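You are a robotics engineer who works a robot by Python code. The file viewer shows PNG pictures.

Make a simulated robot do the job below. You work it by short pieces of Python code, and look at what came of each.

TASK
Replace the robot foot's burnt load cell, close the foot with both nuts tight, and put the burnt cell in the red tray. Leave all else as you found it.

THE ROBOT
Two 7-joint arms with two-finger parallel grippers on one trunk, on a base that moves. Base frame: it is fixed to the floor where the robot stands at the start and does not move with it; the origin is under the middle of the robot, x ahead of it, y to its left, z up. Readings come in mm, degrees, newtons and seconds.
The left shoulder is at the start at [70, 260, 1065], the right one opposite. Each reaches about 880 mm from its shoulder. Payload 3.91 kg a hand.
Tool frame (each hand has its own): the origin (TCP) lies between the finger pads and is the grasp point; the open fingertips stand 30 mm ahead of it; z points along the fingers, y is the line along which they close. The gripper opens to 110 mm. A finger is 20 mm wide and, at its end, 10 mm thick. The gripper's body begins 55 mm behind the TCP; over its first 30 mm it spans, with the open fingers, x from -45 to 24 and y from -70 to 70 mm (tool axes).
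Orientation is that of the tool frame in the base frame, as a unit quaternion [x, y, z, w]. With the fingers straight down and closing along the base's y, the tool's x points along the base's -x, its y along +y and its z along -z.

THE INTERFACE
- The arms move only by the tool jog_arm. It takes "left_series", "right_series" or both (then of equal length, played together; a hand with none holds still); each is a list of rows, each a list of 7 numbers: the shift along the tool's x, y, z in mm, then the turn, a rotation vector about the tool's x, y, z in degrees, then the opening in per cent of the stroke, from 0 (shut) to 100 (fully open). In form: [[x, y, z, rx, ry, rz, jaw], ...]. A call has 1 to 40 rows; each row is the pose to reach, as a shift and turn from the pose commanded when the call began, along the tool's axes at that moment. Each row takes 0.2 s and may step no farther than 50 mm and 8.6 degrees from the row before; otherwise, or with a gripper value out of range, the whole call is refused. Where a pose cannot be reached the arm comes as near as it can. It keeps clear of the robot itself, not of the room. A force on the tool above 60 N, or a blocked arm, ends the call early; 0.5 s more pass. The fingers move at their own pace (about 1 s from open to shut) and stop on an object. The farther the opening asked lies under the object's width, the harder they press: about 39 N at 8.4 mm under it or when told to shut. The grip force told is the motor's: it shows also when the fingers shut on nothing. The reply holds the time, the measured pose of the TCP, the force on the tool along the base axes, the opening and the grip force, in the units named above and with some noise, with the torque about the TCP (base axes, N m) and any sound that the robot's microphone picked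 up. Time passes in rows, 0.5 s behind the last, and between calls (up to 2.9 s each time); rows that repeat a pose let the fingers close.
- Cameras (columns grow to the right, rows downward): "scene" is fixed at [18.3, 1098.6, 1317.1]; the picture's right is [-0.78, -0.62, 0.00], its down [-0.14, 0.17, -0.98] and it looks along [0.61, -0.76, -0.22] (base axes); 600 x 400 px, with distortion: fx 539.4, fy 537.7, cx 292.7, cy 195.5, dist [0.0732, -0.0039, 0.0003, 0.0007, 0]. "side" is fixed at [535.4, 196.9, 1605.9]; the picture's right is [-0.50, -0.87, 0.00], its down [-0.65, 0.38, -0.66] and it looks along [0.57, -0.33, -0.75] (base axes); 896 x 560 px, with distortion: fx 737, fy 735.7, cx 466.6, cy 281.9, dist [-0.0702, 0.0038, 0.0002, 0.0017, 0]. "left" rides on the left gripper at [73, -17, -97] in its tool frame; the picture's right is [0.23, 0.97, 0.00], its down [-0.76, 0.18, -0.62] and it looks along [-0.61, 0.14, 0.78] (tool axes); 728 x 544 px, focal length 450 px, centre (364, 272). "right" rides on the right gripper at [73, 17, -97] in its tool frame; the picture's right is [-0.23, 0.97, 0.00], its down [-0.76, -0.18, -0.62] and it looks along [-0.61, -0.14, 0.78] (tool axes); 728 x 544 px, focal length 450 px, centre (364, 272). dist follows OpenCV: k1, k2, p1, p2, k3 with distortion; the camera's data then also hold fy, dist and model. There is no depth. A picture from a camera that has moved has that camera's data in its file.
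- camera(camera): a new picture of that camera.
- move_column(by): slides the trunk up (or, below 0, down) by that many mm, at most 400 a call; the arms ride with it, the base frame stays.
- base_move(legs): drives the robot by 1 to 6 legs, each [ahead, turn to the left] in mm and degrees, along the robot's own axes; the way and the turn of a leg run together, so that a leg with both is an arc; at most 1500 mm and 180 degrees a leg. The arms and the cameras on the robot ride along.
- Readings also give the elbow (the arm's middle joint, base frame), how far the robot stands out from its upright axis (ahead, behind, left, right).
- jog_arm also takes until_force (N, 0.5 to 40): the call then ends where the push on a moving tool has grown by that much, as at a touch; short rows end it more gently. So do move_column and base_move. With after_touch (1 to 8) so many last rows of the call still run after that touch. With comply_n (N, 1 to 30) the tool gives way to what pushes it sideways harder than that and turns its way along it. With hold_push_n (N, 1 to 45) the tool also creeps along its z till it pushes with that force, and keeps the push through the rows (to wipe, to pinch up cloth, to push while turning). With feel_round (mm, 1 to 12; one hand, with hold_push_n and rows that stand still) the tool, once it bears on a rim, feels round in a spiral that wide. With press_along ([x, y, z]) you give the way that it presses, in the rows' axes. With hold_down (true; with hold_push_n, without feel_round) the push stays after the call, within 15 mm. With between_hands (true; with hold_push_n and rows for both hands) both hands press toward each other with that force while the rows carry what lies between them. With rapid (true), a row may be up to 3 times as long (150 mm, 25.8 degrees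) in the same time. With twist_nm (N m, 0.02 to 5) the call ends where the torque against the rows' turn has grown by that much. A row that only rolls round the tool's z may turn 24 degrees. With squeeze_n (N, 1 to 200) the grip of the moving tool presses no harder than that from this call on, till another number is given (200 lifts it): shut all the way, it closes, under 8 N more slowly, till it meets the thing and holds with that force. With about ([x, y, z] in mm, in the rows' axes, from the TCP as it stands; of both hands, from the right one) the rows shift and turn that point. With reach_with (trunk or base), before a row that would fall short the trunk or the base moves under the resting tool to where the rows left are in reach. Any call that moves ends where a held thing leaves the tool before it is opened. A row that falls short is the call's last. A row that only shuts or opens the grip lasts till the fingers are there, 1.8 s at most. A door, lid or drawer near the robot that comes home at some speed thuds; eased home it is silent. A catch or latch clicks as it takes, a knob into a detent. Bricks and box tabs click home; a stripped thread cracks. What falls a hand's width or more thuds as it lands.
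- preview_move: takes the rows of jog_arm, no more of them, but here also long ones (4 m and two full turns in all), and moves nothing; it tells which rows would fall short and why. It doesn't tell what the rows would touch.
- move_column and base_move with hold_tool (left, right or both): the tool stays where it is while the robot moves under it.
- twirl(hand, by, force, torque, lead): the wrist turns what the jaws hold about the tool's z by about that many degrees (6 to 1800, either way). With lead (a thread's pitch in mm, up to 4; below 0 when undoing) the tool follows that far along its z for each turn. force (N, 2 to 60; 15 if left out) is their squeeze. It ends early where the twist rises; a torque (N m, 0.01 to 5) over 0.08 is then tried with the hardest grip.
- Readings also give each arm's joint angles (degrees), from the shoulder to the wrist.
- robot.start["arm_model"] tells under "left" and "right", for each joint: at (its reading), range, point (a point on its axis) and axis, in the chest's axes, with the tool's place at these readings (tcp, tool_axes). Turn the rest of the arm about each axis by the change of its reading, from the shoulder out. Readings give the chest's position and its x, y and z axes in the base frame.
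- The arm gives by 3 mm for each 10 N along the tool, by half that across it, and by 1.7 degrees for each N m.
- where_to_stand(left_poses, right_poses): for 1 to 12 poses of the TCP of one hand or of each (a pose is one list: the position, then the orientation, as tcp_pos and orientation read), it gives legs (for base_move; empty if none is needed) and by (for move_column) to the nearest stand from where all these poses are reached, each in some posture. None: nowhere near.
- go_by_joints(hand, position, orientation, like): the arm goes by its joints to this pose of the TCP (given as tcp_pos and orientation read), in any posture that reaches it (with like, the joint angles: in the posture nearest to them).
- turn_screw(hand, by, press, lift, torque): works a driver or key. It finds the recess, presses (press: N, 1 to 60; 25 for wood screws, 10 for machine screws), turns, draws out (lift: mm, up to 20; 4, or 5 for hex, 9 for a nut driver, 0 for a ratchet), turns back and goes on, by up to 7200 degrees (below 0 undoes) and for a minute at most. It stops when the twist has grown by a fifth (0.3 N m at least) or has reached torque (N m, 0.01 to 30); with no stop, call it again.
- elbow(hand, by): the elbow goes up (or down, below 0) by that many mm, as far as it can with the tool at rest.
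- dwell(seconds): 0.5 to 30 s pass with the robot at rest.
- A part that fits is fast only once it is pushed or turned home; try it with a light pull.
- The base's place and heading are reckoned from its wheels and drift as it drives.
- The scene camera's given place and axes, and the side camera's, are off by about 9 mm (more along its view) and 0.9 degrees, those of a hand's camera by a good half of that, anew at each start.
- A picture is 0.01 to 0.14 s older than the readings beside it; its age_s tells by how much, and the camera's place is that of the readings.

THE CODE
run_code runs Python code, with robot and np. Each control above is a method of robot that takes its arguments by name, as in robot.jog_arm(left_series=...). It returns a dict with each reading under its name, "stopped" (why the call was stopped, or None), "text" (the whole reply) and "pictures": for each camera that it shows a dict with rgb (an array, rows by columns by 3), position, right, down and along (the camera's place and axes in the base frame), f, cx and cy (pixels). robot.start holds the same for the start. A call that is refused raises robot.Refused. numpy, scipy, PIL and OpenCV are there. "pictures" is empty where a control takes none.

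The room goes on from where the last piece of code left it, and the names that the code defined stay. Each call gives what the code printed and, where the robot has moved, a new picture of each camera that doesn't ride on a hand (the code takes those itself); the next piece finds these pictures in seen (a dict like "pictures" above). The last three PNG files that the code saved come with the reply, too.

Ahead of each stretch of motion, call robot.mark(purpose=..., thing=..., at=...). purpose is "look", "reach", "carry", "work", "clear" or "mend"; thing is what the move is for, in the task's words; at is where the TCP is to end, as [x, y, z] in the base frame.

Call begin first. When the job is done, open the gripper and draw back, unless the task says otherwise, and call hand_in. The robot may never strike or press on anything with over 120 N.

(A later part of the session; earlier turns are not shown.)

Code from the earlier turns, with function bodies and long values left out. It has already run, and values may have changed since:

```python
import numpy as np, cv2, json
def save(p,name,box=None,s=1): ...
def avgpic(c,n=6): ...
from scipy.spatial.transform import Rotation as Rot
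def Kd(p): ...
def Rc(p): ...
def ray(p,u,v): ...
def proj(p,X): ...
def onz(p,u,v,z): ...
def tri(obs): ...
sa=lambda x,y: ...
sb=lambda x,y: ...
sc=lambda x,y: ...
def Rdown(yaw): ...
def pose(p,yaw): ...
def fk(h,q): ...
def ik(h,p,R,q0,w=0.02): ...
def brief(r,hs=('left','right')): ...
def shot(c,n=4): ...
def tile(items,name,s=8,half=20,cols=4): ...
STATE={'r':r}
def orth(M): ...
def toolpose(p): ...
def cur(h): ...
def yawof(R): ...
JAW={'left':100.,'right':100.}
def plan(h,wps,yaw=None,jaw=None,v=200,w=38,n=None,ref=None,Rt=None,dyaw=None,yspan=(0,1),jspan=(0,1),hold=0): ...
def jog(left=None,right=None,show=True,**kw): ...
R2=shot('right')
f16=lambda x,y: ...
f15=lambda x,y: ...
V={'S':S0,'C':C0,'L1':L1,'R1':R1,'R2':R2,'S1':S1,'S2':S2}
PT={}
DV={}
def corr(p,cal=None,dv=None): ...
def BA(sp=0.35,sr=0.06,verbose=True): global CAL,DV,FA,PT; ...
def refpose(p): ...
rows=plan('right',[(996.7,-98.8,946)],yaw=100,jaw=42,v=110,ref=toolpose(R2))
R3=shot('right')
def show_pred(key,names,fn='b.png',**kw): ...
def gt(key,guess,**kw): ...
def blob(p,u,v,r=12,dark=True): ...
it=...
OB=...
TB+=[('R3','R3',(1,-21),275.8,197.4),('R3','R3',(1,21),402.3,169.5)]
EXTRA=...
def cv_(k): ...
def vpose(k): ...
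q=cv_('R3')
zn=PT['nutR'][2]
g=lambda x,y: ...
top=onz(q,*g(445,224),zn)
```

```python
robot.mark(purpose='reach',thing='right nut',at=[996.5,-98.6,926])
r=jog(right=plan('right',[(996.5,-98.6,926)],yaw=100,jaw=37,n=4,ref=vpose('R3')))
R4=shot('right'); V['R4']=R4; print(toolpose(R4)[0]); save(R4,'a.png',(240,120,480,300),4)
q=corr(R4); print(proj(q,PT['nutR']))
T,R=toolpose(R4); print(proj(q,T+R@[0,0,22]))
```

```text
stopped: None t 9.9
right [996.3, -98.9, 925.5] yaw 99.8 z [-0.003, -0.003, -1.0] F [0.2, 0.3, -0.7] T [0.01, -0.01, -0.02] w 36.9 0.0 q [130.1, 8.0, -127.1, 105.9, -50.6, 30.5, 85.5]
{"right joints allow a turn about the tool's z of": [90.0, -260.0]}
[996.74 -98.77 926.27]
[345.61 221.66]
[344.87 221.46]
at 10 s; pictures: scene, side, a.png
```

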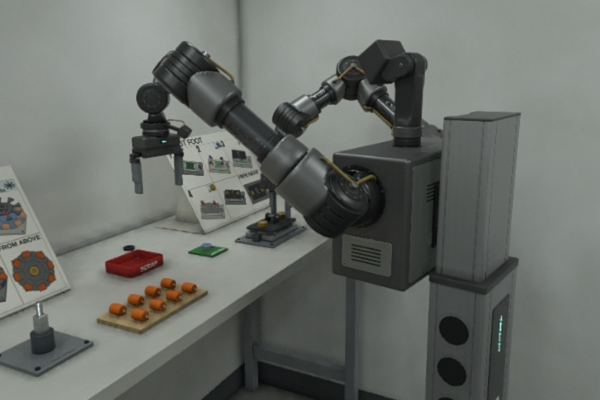

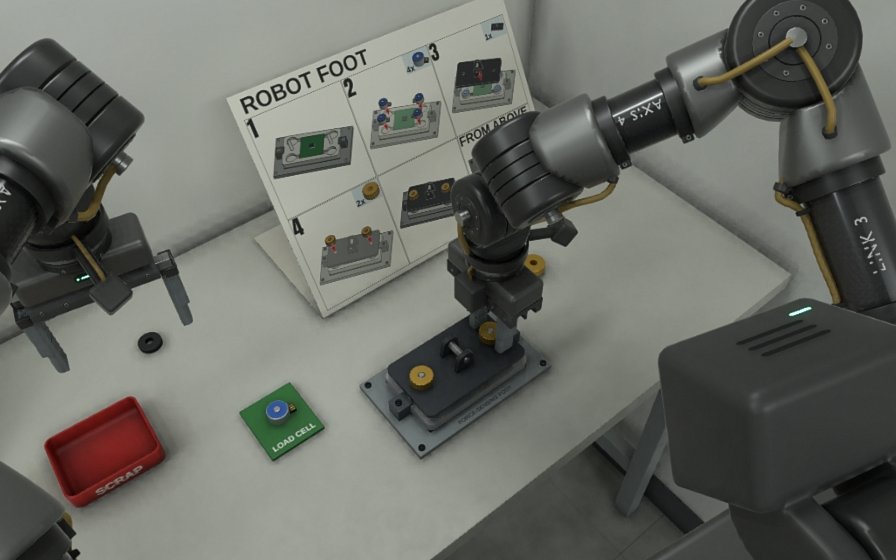

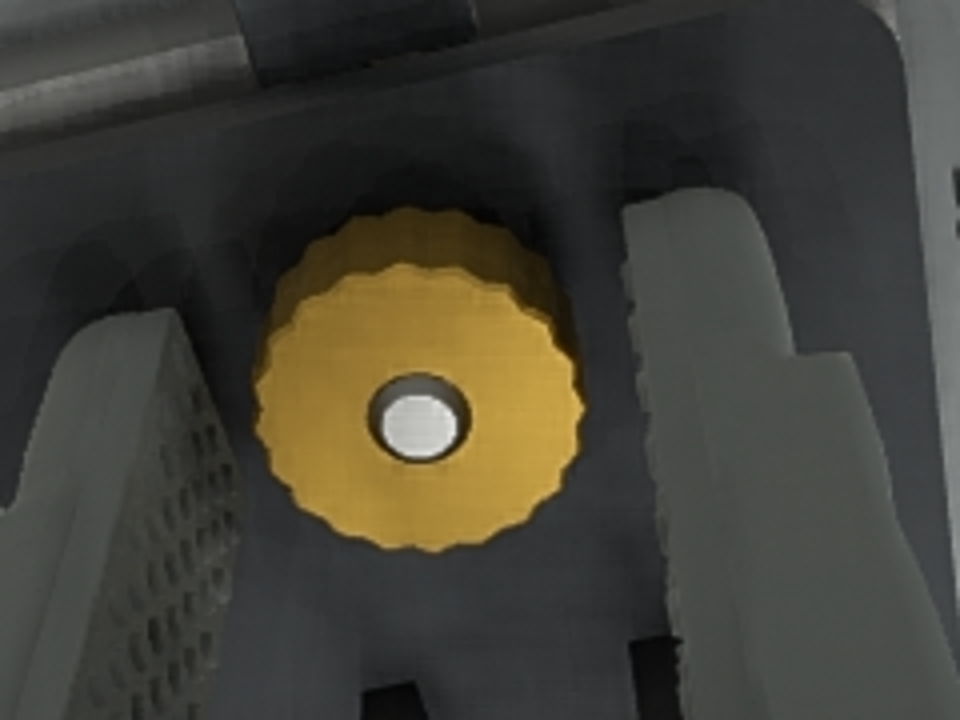

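```python
robot.mark(purpose='work',thing='right nut',at=[996.5,-98.6,927.5])
r=robot.twirl(hand='right',by=-360,force=20,torque=1.0,lead=-1.5); STATE['r']=r
print(r['text'])
R5=shot('right'); V['R5']=R5; print(toolpose(R5)[0],yawof(toolpose(R5)[1])); save(R5,'a.png',(240,120,480,300),4)
```

```text
time_s: 32.2
left_tcp_pos: [1070.3, 275.8, 1065.6]
left_orientation: [0.001, 1.0, 0.0, 0.0]
left_force: [-0.2, 1.3, -0.3]
left_mean force: [0.15, -0.05, 0.08]
left_ft_torque: [-0.04, -0.02, 0.01]
left_grip_width: 109.9
left_grip_force: 0.1
left_joint angles: [135.3, 20.9, -127.8, 77.3, -83.8, 44.3, 134.4]
left_elbow: [841.2, 368.9, 1310.5]
right_tcp_pos: [994.9, -100.6, 926.4]
right_orientation: [0.642, 0.767, -0.002, -0.003]
right_force: [0.3, -0.4, 0.2]
right_mean force: [-0.02, 0.28, 0.1]
right_ft_torque: [-0.03, -0.03, 0.03]
right_grip_width: 42.2
right_grip_force: 0.1
right_joint angles: [132.3, 6.7, -130.6, 106.1, -46.0, 32.0, -93.6]
right_elbow: [866.6, -280.9, 1303.2]
trunk travel left (down, up): [-574.0, 366.0]
robot x, y, heading: [500.3, 3.3, -0.1]
stands out: [623.0, 284.0, 456.0, 353.0]
chest position: [501.1, 0.1, 1063.3]
chest axes: [[1.0, -0.0024, -0.0002], [0.0024, 1.0, -0.0001], [0.0002, 0.0001, 1.0]]
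fingers rolled: -360.0
strokes: 3
[994.87 -98.65 927.  ] -79.88756531123086
at 32 s; pictures: scene, side, a.png
```

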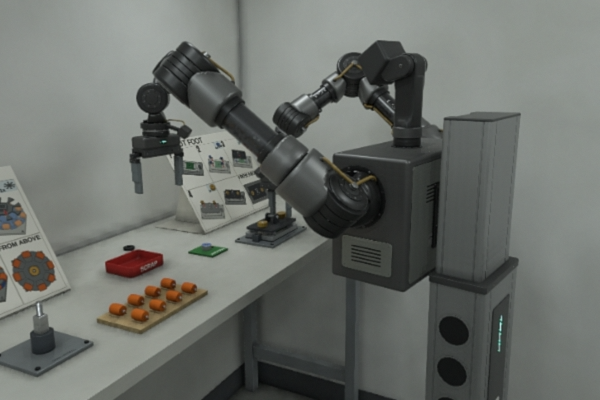

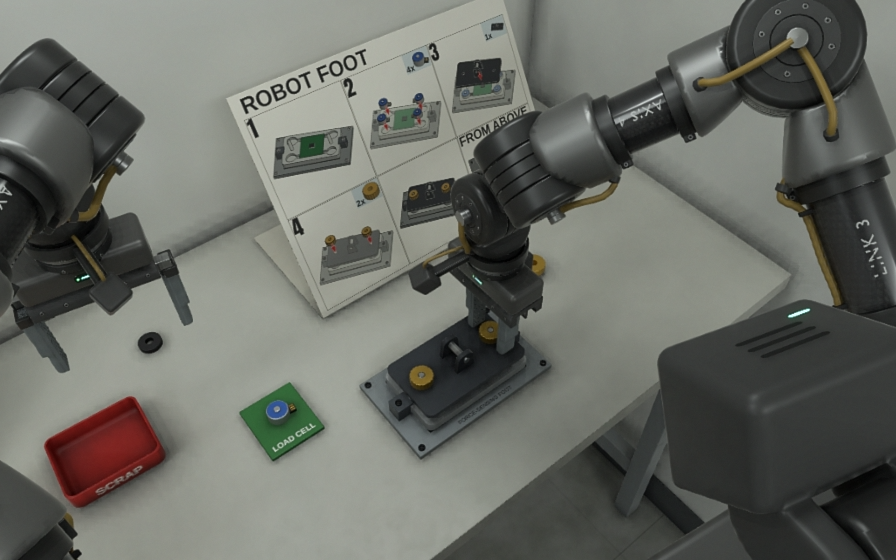

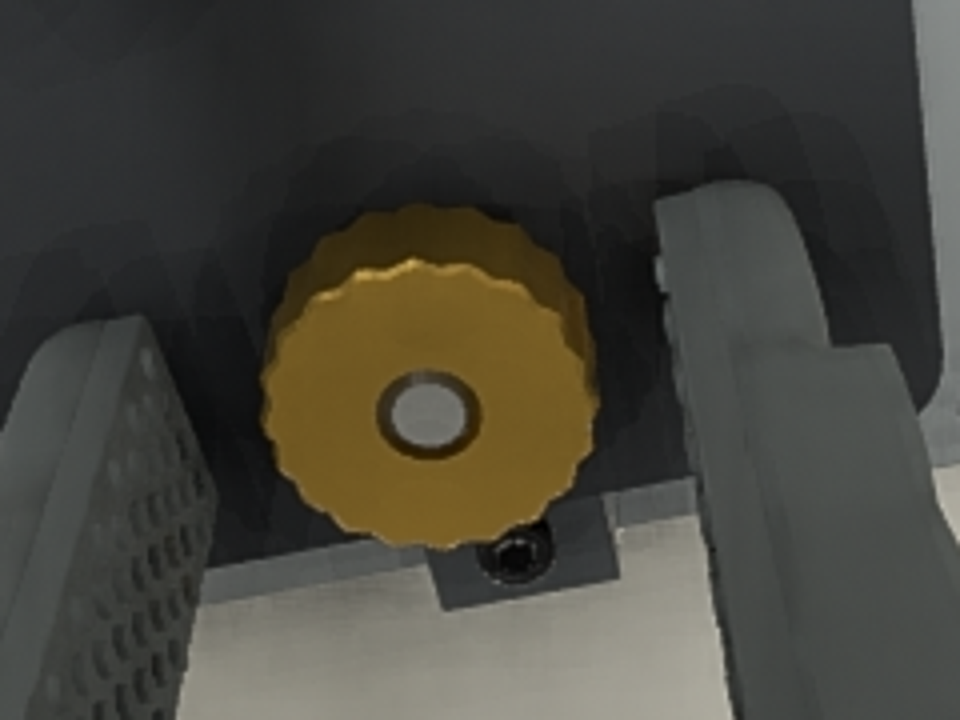

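```python
OB+=[('R2','studR',324.9,136.4),('R3','studR',347.5,187.9),('R4','studR',344.5,226.0),('R5','studR',346.6,223.25),('R4','nutR',344.4,224.0),('R5','blkR',368.5,257.3)]
for k in('R4','R5'):
    for n in('scrFR','blkR'):
        u=proj(corr(V[k]),PT[n]); print(k,n,u)
save(R4,'a.png',None,1.5);save(R5,'b.png',None,1.5)
u=proj(corr(R4),PT['scrFR']);OB+=[('R4','scrFR',*blob(R4,*u,17)[:2])]
u=proj(corr(R4),PT['blkR']);OB+=[('R4','blkR',*blob(R4,*u,16)[:2])]
EXTRA+=[lambda pt:(pt['studR'][:2]-pt['nutR'][:2])/.05]
BA(sp=.6,sr=.1)
for k in('R4','R5'): print(vpose(k)[0])
```

```text
R4 scrFR [177.6   92.39]
R4 blkR [320.68  95.  ]
R5 scrFR [490.68 220.55]
R5 blkR [371.04 253.61]
cost 16.990681845207863 FA [ 9.65 30.03  0.58]
left [-0.09 -8.42  1.6  -0.05 -0.36 -0.25] +- [0.89 0.91 0.88 0.4  0.3  0.12]
right [ 3.11  5.9  -7.58  0.08  0.46  0.49] +- [0.59 0.6  0.66 0.18 0.2  0.1 ]
side [ 5.48  5.16  0.44  0.13  0.22 -1.01] +- [2.68 3.76 2.69 0.23 0.24 0.13]
L1 [ 0.23 -0.31  0.22 -0.01 -0.    0.01]
R1 [ 0.21  0.29  0.44  0.02 -0.03  0.03]
R2 [-0.51  0.52 -0.17  0.02  0.03 -0.03]
R3 [-0.19 -0.42  0.16 -0.03  0.    0.  ]
R4 [-0.51 -0.27 -0.4   0.01 -0.    0.02]
R5 [ 0.81  0.2  -0.25  0.02 -0.   -0.  ]
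blkR [1002.06 -132.12  879.71] [0.35 0.36 0.83]
cardR [1220.49 -350.59  857.18] [3.78 2.15 4.57]
cornFR [1064.55 -136.64  858.04] [0.66 0.47 1.36]
e1 [1005.92  -57.76  891.03] [0.49 1.29 2.06]
e2 [1000.5   -58.7   891.03] [0.46 1.28 2.06]
e3 [978.48 -62.51 891.03] [0.42 1.24 2.06]
e4 [973.05 -63.42 891.03] [0.43 1.24 2.06]
matFL [1064.08  203.38  855.96] [1.96 0.8  3.33]
matFR [1076.23  135.61  855.9 ] [2.02 0.79 3.15]
nutL [978.48   3.72 904.61] [0.5  0.53 0.72]
nutR [996.27 -98.63 904.61] [0.34 0.35 0.72]
scrFR [1056.25 -130.66  860.01] [0.59 0.44 1.26]
spare [1094.57 -227.33  865.73] [1.03 0.65 1.82]
studR [996.27 -98.63 905.74] [0.34 0.35 0.72]
washer [1212.3   271.31  866.98] [10.66  1.73 12.46]
[996.23 -99.04 925.87]
[995.68 -98.45 926.75]
at 32 s; pictures: a.png, b.png
```

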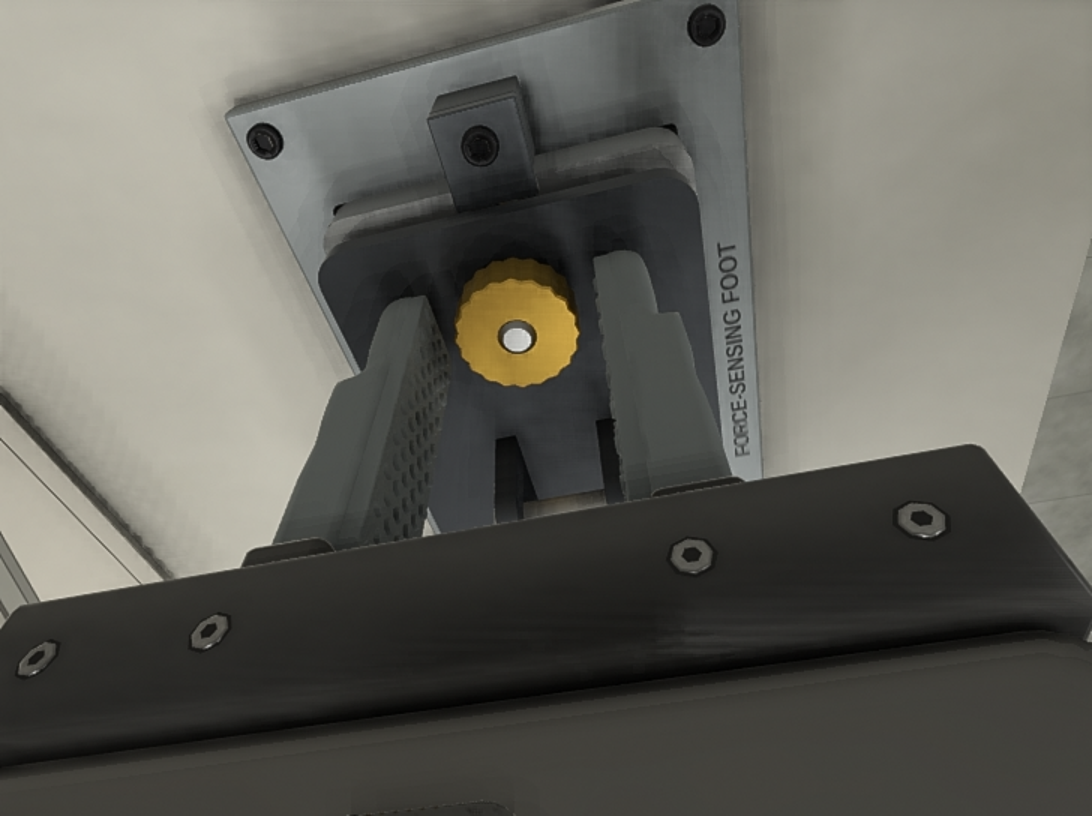

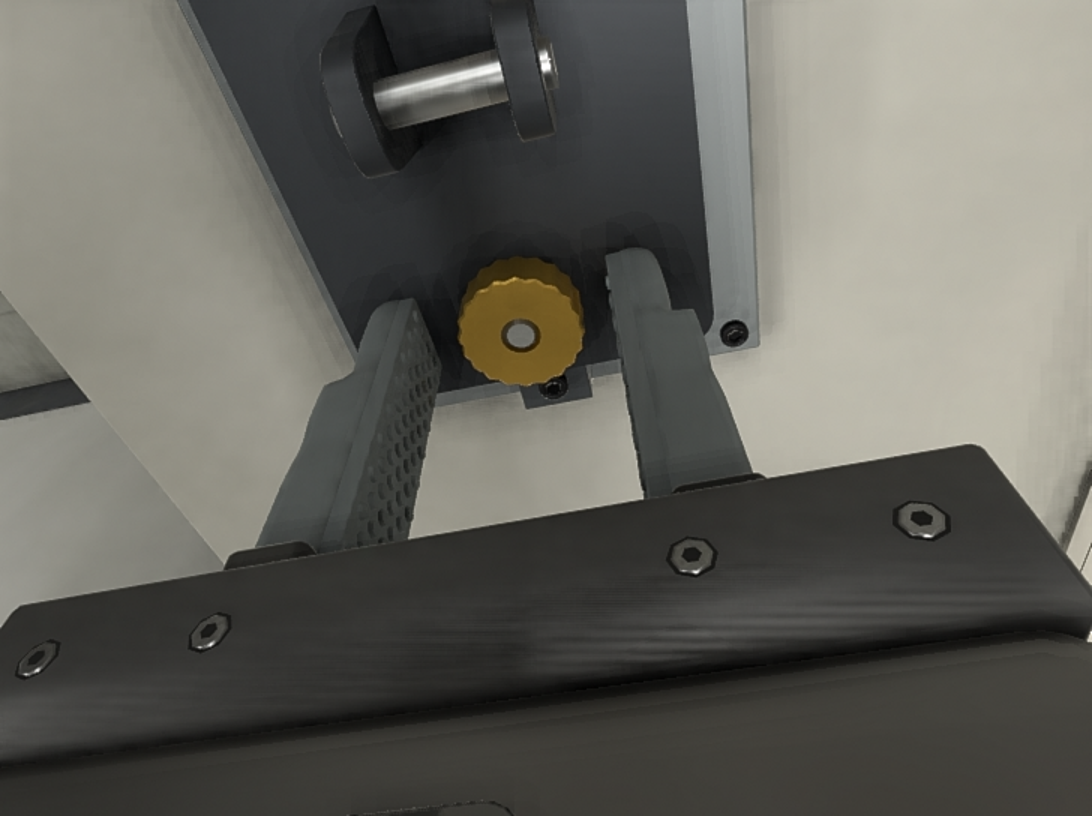

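```python
OB+=[('R5','scrFR',*blob(R5,489.5,222,12)[:2])]
robot.mark(purpose='work',thing='right nut',at=[996.3,-98.6,933])
r=robot.twirl(hand='right',by=-1800,force=15,lead=-1.25); STATE['r']=r
def extra(rr):
    known=set(robot.start.keys()); print({k:v for k,v in rr.items() if k not in known})
brief(r,['right']);extra(r)
R6=shot('right'); V['R6']=R6; print(toolpose(R6)[0],yawof(toolpose(R6)[1])); save(R6,'a.png',(240,120,480,300),4)
```

```text
stopped: it has come off its thread and is still held t 87.6
right [994.7, -98.7, 932.9] yaw -19.5 z [-0.015, -0.006, -1.0] F [0.9, -0.1, -0.4] T [0.0, 0.01, 0.0] w 27.3 14.3 q [121.5, 12.4, -110.8, 102.8, -70.1, 27.9, -161.2]
{'fingers rolled': -780.0, 'strokes': 5}
[995.21 -99.28 933.24] -19.567294363332376
at 88 s; pictures: scene, side, a.png
```

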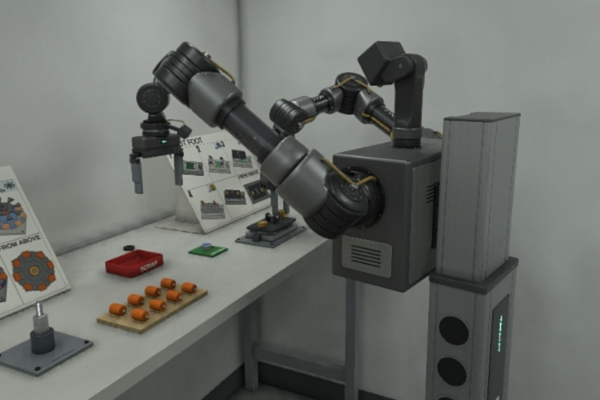

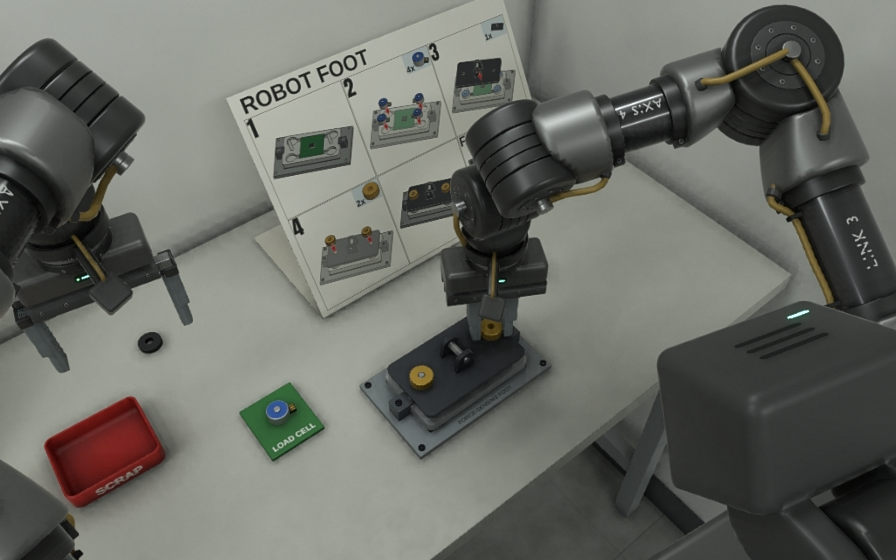

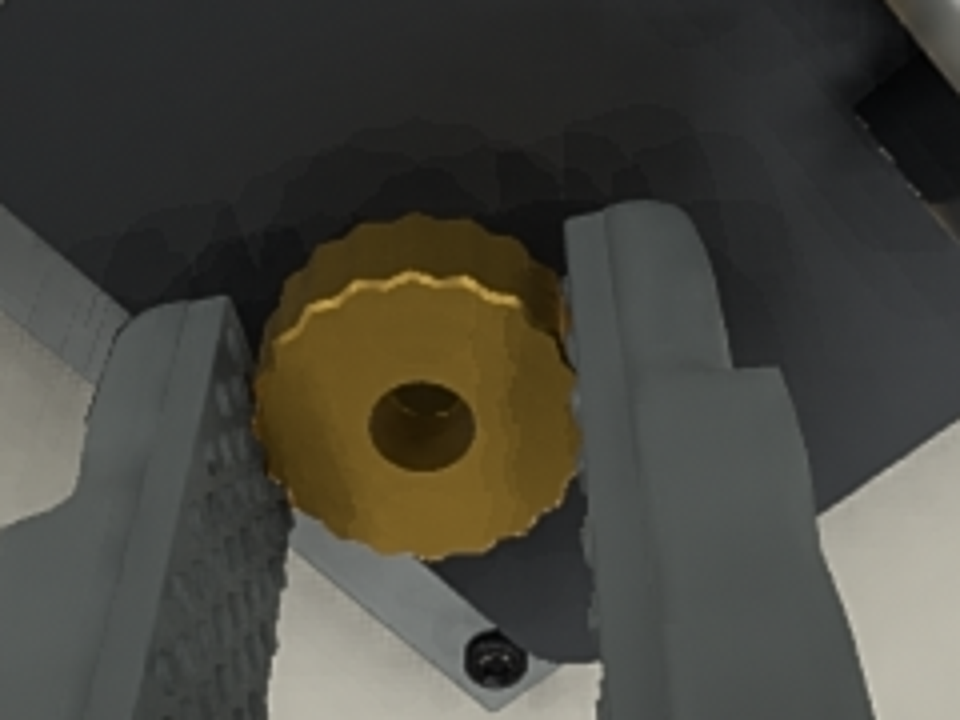

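```python
JAW['right']=0.
T,R=toolpose(R6); T=(T+np.array(r['right_tcp_pos']))/2
A=np.array([1000.,-200.])
robot.mark(purpose='carry',thing='right nut',at=[*A,887])
rows=plan('right',[T+[0,0,13],T+[1,-12,28],(999,-175,950),(*A,915),(*A,894)],dyaw=-60.5,v=130,ref=(T,R),yspan=(.12,.95))
print(len(rows))
r=jog(right=rows,squeeze_n=15)
R7=shot('right'); V['R7']=R7; print(toolpose(R7)[0]); save(R7,'a.png',None,1.5)
```

```text
14
stopped: None t 90.8
right [1001.0, -199.6, 893.4] yaw -79.9 z [0.003, -0.003, -1.0] F [0.2, 1.0, -0.8] T [0.02, 0.01, -0.02] w 27.3 14.1 q [118.4, 26.1, -115.1, 109.8, -70.5, 19.8, -108.9]
{"right joints allow a turn about the tool's z of": [280.0, -60.0]}
[1002.05 -200.55  895.25]
at 91 s; pictures: scene, side, a.png
```

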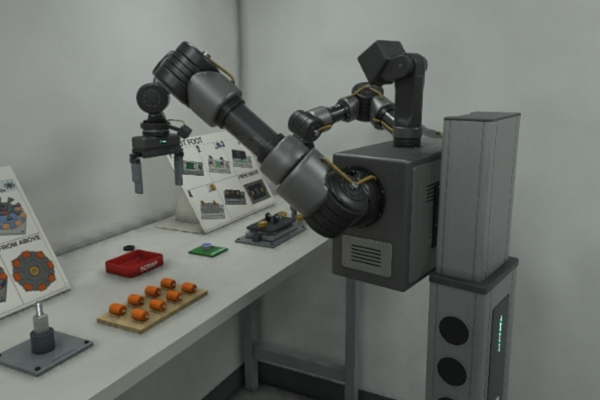

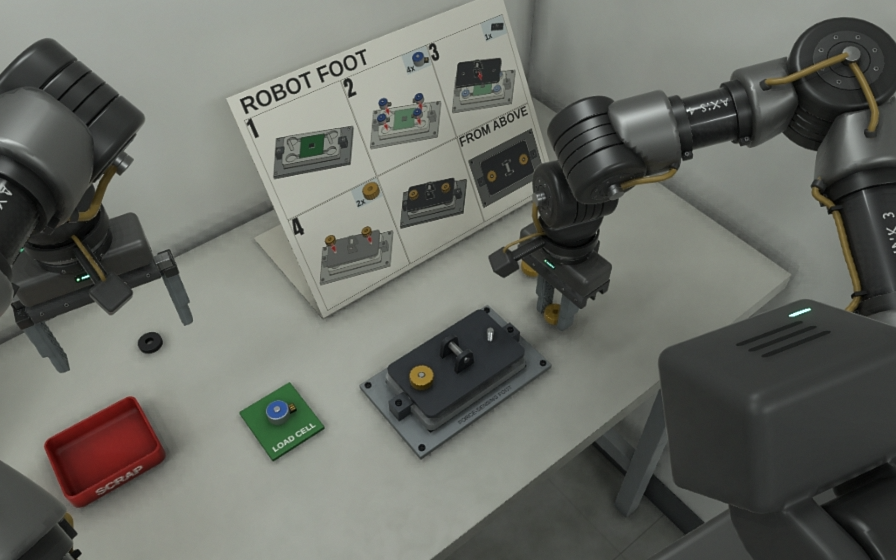

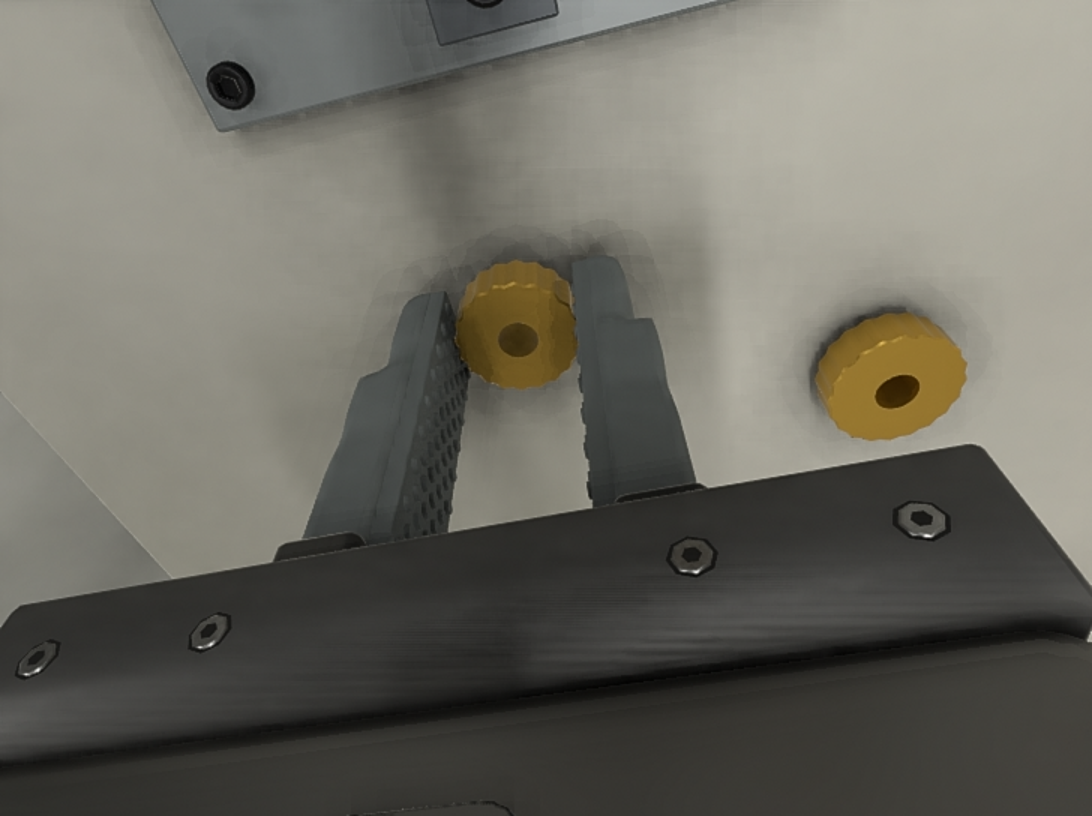

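```python
def down(h,d,step=1.5,f=3,**kw):
    n=int(np.ceil(d/step)); rows=[[0,0,d*(i+1)/n,0,0,0,JAW[h]] for i in range(n)]
    return jog(**{h:rows},until_force=f,**kw)
r=down('right',13,1.5,2.5)
R8=shot('right'); V['R8']=R8; print(toolpose(R8)[0]); save(R8,'a.png',(240,120,480,300),4)
```

```text
stopped: stopped in row 9 (right hand): the force on the tool changed by as much as was asked; the commanded pose now lies on the row's line, as far along as the tool got t 93.1
right [1001.1, -200.4, 884.2] yaw -79.7 z [0.0, -0.003, -1.0] F [-0.1, -0.5, 1.0] T [0.0, 0.01, 0.05] w 27.3 14.5 q [117.3, 26.1, -115.3, 109.9, -70.0, 18.5, -108.7]
{"right joints allow a turn about the tool's z of": [280.0, -60.0], 'stopped in row 9 (right hand)': "the force on the tool changed by as much as was asked; the commanded pose now lies on the row's line, as far along as the tool got"}
[1000.91 -199.65  884.43]
at 93 s; pictures: scene, side, a.png
```

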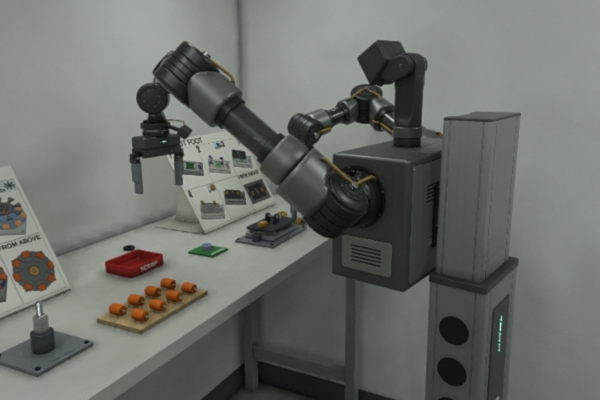

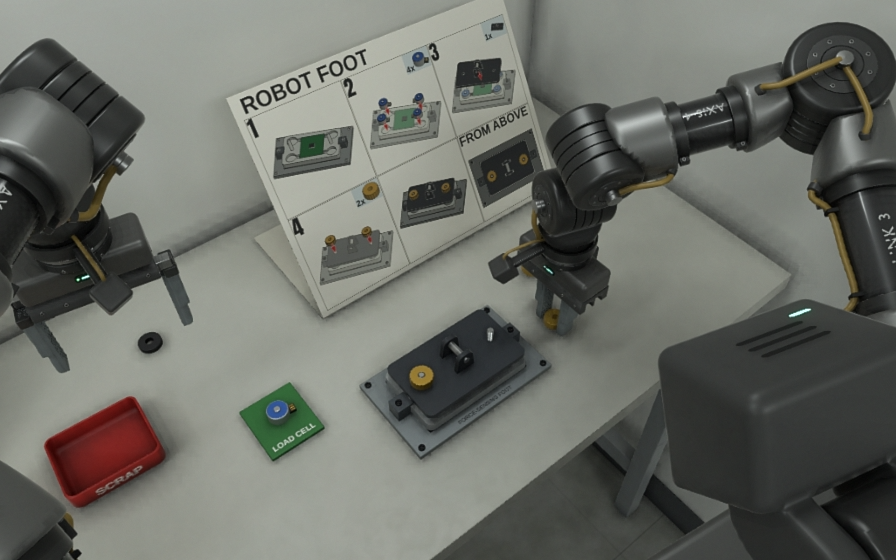

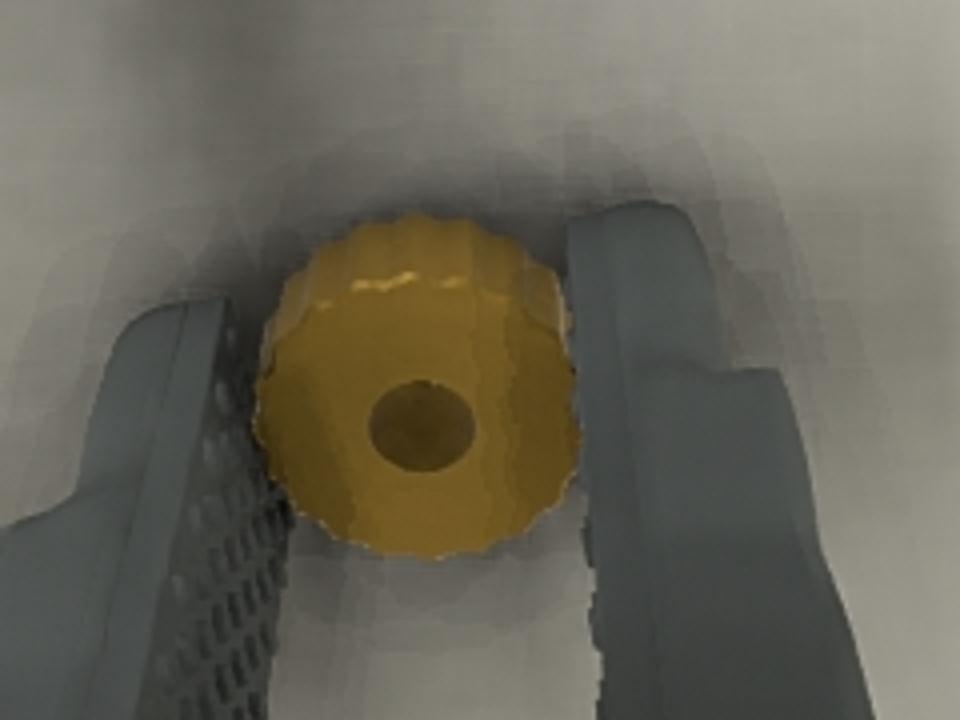

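```python
def mid(p,rr,h):
    T,R=toolpose(p); return (T+np.array(rr[h+'_tcp_pos']))/2,R
NUTA=mid(R8,r,'right')[0]; print(NUTA)
robot.mark(purpose='clear',thing='right nut',at=list(NUTA))
r=jog(right=[[0,0,0,0,0,0,39/1.1]])
R9=shot('right'); V['R9']=R9; save(R9,'b.png',(240,120,480,300),3)
T,R=mid(R9,r,'right'); T=(T+NUTA)/2
nl=PT['nutL'][:2]
robot.mark(purpose='reach',thing='left nut',at=[*nl,926])
rows=plan('right',[T+[0,0,25],(T[0]-1,-185,950),(993,-120,975),(982,-25,975),(*nl,950),(*nl,926.3)],dyaw=-100,v=170,ref=(T,R),yspan=(.05,.85))
print(len(rows))
r=jog(right=rows)
R10=shot('right'); V['R10']=R10; print(toolpose(R10)[0]); save(R10,'a.png',None,1.5)
T,R=toolpose(R10);q=corr(R10);print(proj(q,T+R@[0,0,22]),proj(q,PT['nutL']))
save(R10,'c.png',(240,120,480,300),4)
```

```text
[1001.01 -200.02  884.31]
stopped: None t 93.9
right [1001.3, -200.4, 884.0] yaw -79.7 z [0.0, -0.003, -1.0] F [0.1, 0.0, 0.5] T [-0.04, -0.02, -0.02] w 39.2 0.1 q [117.3, 26.1, -115.4, 109.9, -70.0, 18.5, -108.8]
{'left_mean force': [0.42, -0.08, 0.17], 'right_mean force': [-0.27, 0.04, 0.18], "right joints allow a turn about the tool's z of": [280.0, -60.0]}
23
stopped: None t 98.9
right [979.3, 3.3, 926.4] yaw -179.9 z [-0.002, -0.002, -1.0] F [-0.3, 0.1, -0.3] T [0.02, 0.03, -0.04] w 39.2 0.1 q [120.6, -1.4, -108.8, 95.6, -67.4, 28.5, 7.4]
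{"right joints allow a turn about the tool's z of": [170.0, -200.0]}
[978.7    3.42 926.86]
[344.74 221.47] [344.1  221.73]
at 99 s; pictures: scene, side, b.png, a.png, c.png
```

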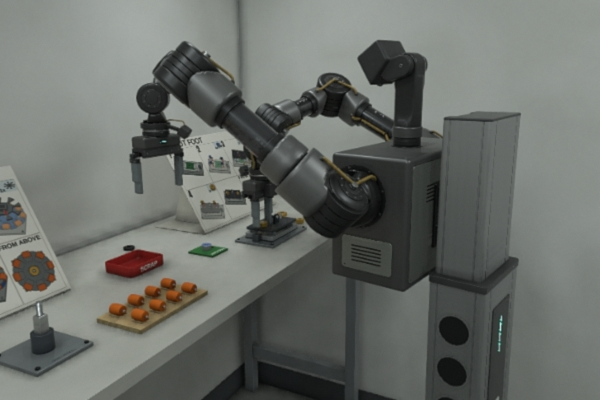

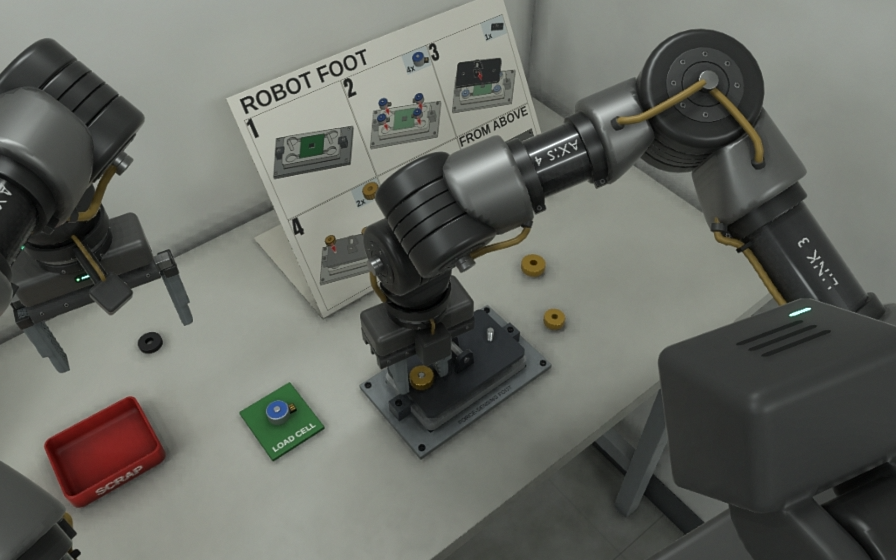

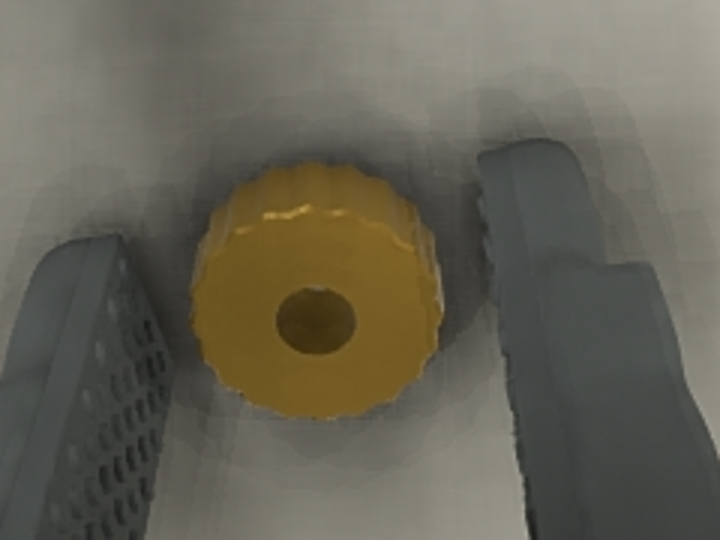

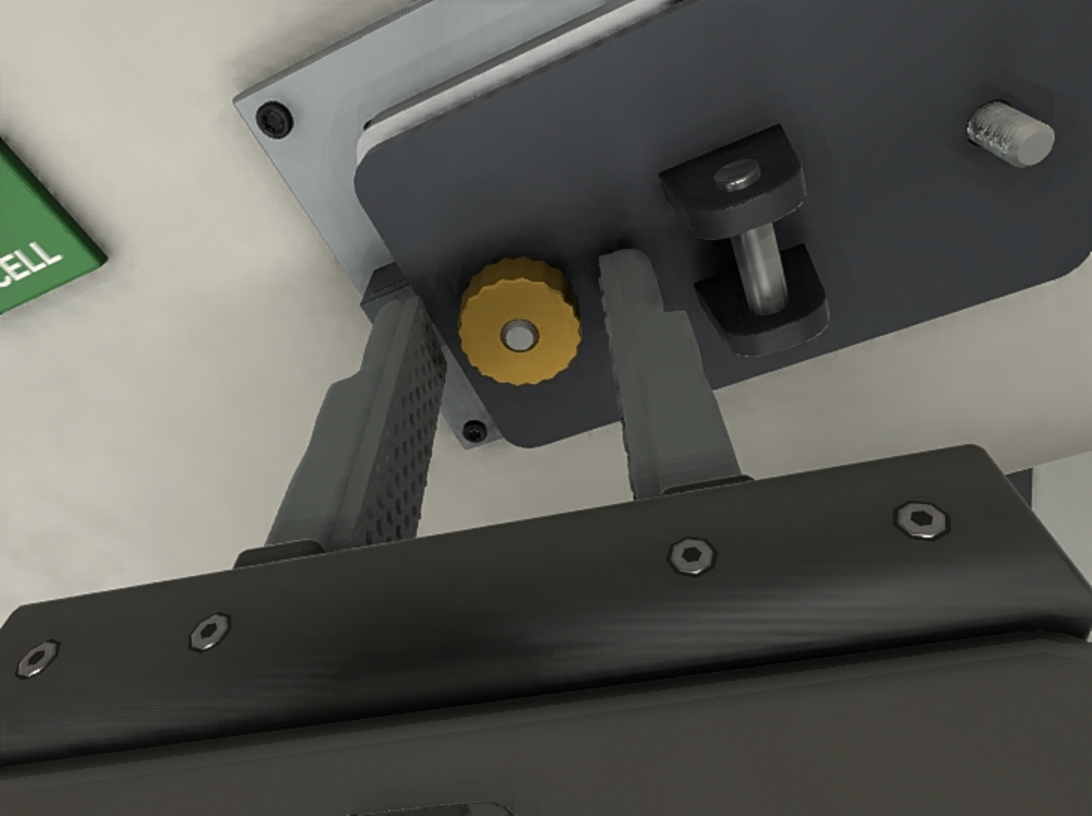

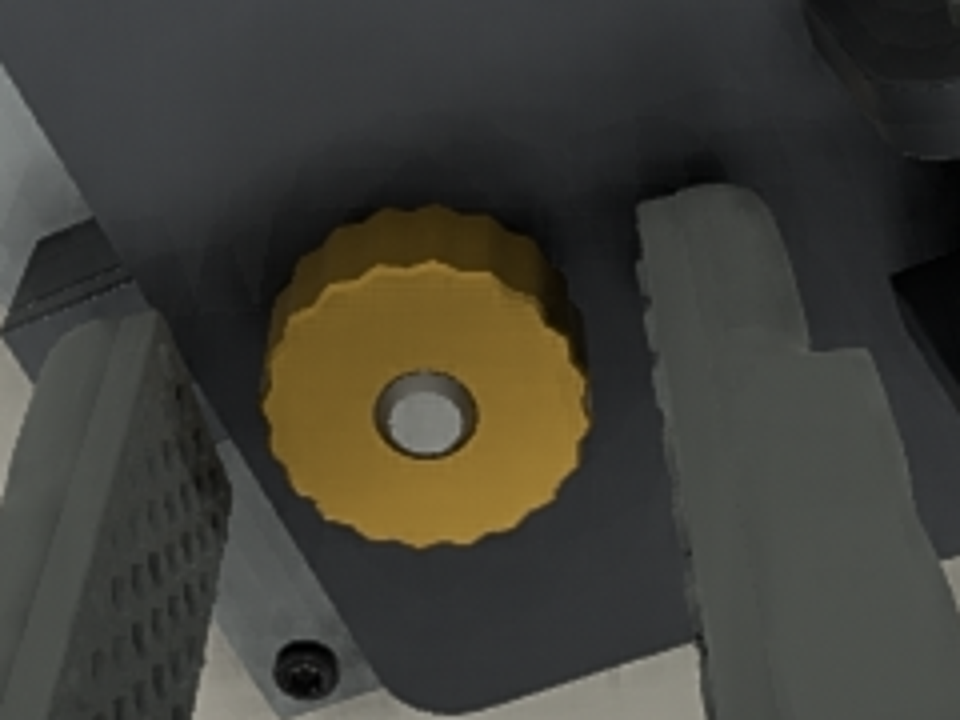

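```python
robot.mark(purpose='work',thing='left nut',at=[978.5,3.7,933])
r=robot.twirl(hand='right',by=-1800,force=15,torque=1.0,lead=-1.25); STATE['r']=r
brief(r,['right']);extra(r)
R11=shot('right'); V['R11']=R11; print(toolpose(R11)[0],yawof(toolpose(R11)[1])); save(R11,'a.png',None,1.5); save(R11,'b.png',(240,120,480,300),4)
```

```text
stopped: None t 159.7
right [978.2, 3.8, 930.2] yaw 0.3 z [-0.016, 0.002, -1.0] F [-0.7, -0.6, -0.3] T [-0.01, -0.03, 0.0] w 41.9 0.1 q [122.4, -1.8, -111.4, 95.5, -64.0, 31.1, -172.3]
{'left_mean force': [0.03, 0.07, -0.13], 'right_mean force': [-0.27, -0.07, -0.04], 'fingers rolled': -900.0, 'strokes': 6}
[977.4    2.67 930.01] 0.23597313468961248
at 160 s; pictures: scene, side, a.png, b.png
```

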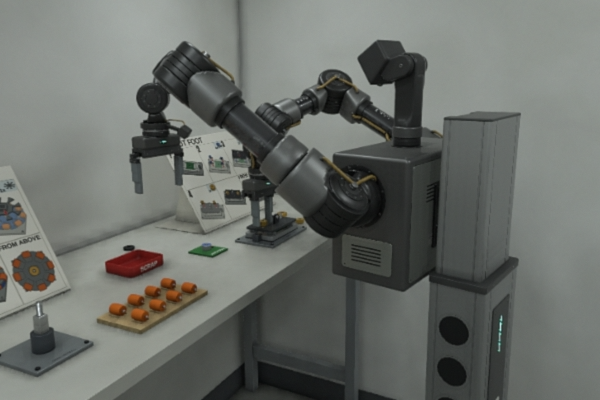

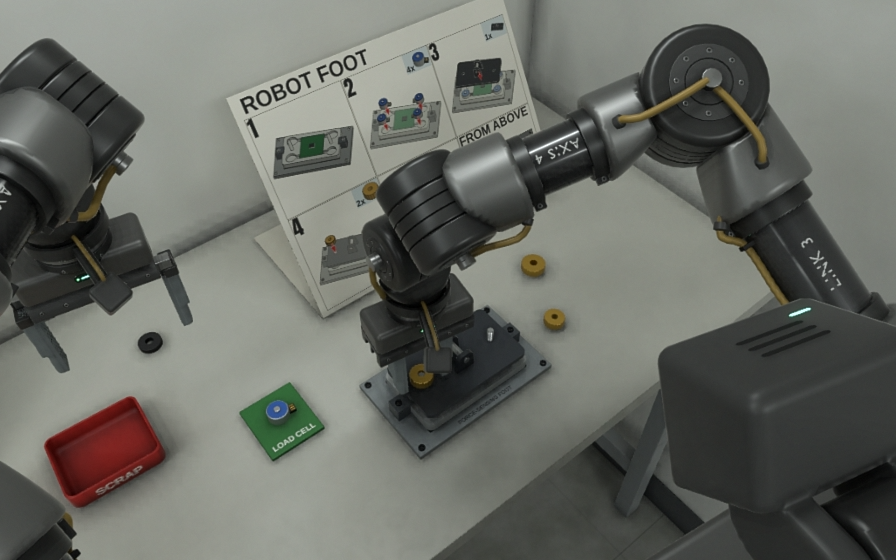

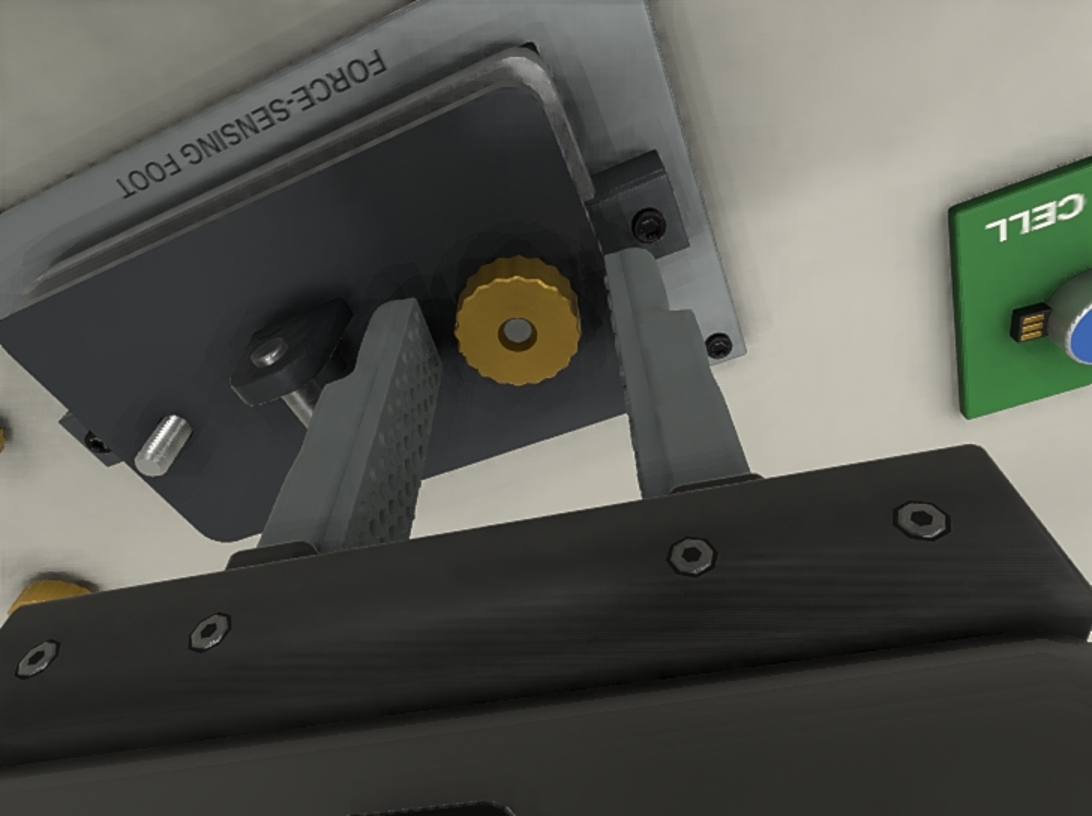

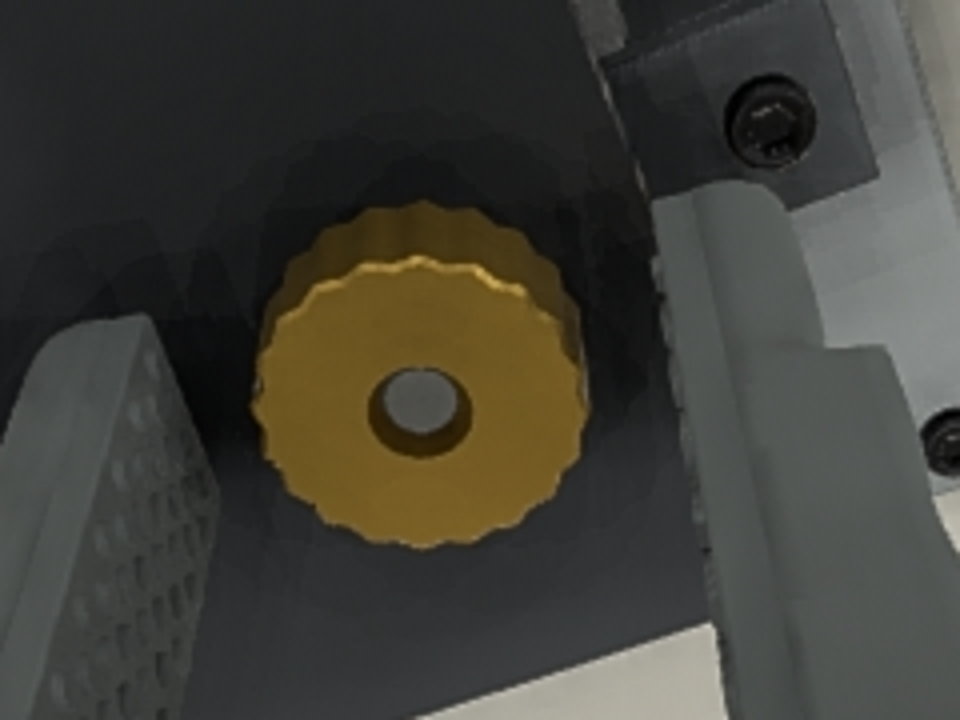

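```python
r=robot.twirl(hand='right',by=-900,force=15,lead=-1.25); STATE['r']=r
brief(r,['right']);extra(r)
R12=shot('right'); V['R12']=R12; print(toolpose(R12)[0],yawof(toolpose(R12)[1])); save(R12,'b.png',(240,120,480,300),4)
```

```text
stopped: it has come off its thread and is still held t 188.6
right [979.4, 3.1, 934.7] yaw -19.5 z [-0.028, 0.001, -1.0] F [-0.1, 0.2, 0.0] T [0.02, 0.01, -0.02] w 26.8 14.6 q [123.1, -1.9, -111.6, 94.7, -64.1, 32.6, -153.0]
{'fingers rolled': -340.0, 'strokes': 3}
[979.2    2.64 934.88] -19.47129518494
at 189 s; pictures: scene, side, b.png
```

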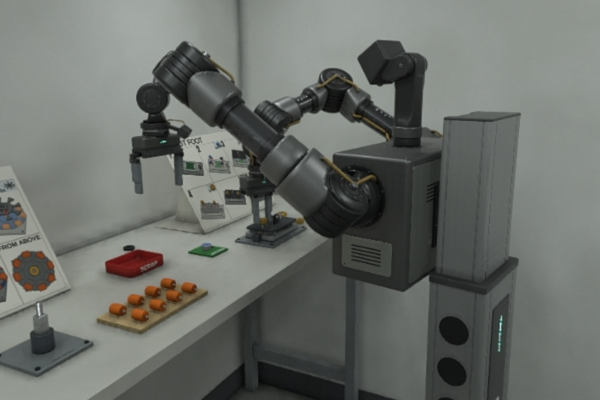

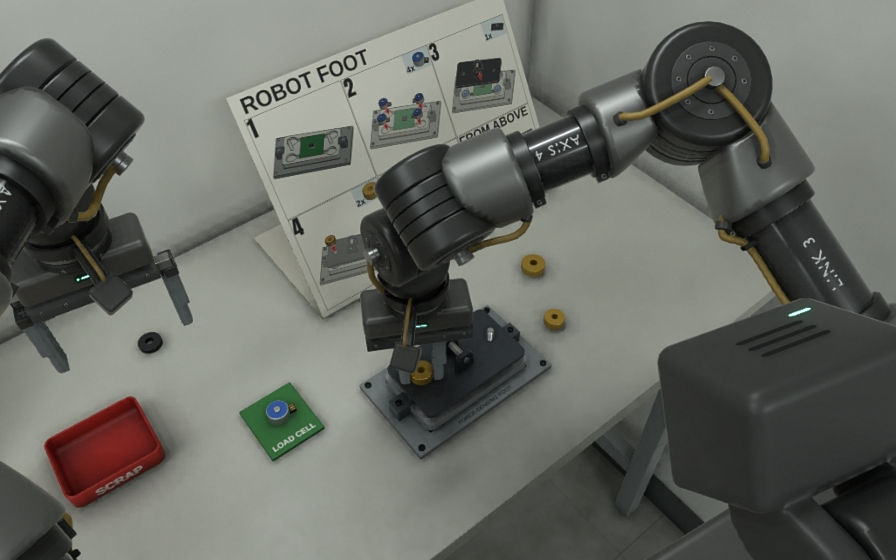

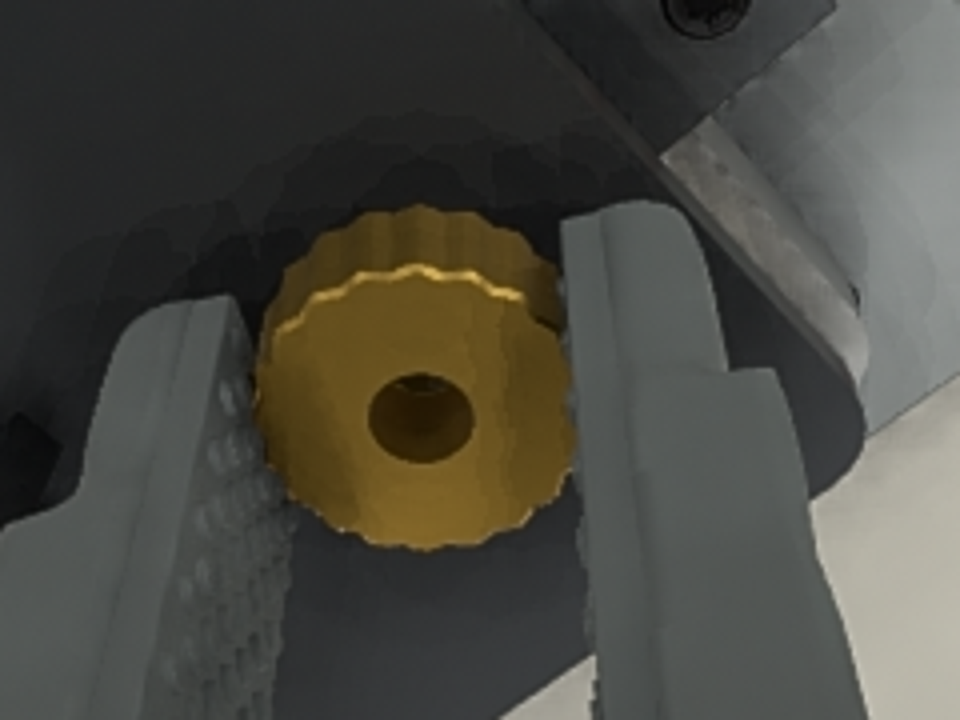

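```python
JAW['right']=0.
T,R=mid(R12,r,'right')
B=np.array([940.,-212.])
robot.mark(purpose='carry',thing='left nut',at=[*B,885])
rows=plan('right',[T+[0,0,13],T+[-3,-10,33],(958,-90,970),(943,-190,950),(*B,915),(*B,891)],dyaw=-115,v=170,ref=(T,R),yspan=(.1,.97),w=41)
print(len(rows))
r=jog(right=rows,squeeze_n=15)
assert r['stopped'] is None and r['right_grip_width']>24
r=down('right',10,1.5,2.5)
R13=shot('right'); V['R13']=R13; print(toolpose(R13)[0]); save(R13,'a.png',None,1.5)
```

```text
23
stopped: None t 193.5
right [940.5, -210.9, 890.5] yaw -134.5 z [-0.003, 0.003, -1.0] F [0.1, 0.3, -1.2] T [0.01, 0.01, -0.03] w 26.8 14.4 q [119.7, 30.9, -112.8, 124.8, -69.9, 17.0, -43.9]
{"right joints allow a turn about the tool's z of": [210.0, -130.0]}
stopped: stopped in row 7 (right hand): the force on the tool changed by as much as was asked; the commanded pose now lies on the row's line, as far along as the tool got t 195.3
right [940.0, -211.0, 885.9] yaw -134.5 z [-0.003, 0.003, -1.0] F [-0.2, 0.0, -0.4] T [-0.01, 0.01, -0.02] w 26.8 14.3 q [118.9, 30.9, -113.0, 124.8, -69.8, 16.0, -44.0]
{"right joints allow a turn about the tool's z of": [210.0, -130.0], 'stopped in row 7 (right hand)': "the force on the tool changed by as much as was asked; the commanded pose now lies on the row's line, as far along as the tool got"}
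[ 939.6  -210.83  886.49]
at 195 s; pictures: scene, side, a.png
```

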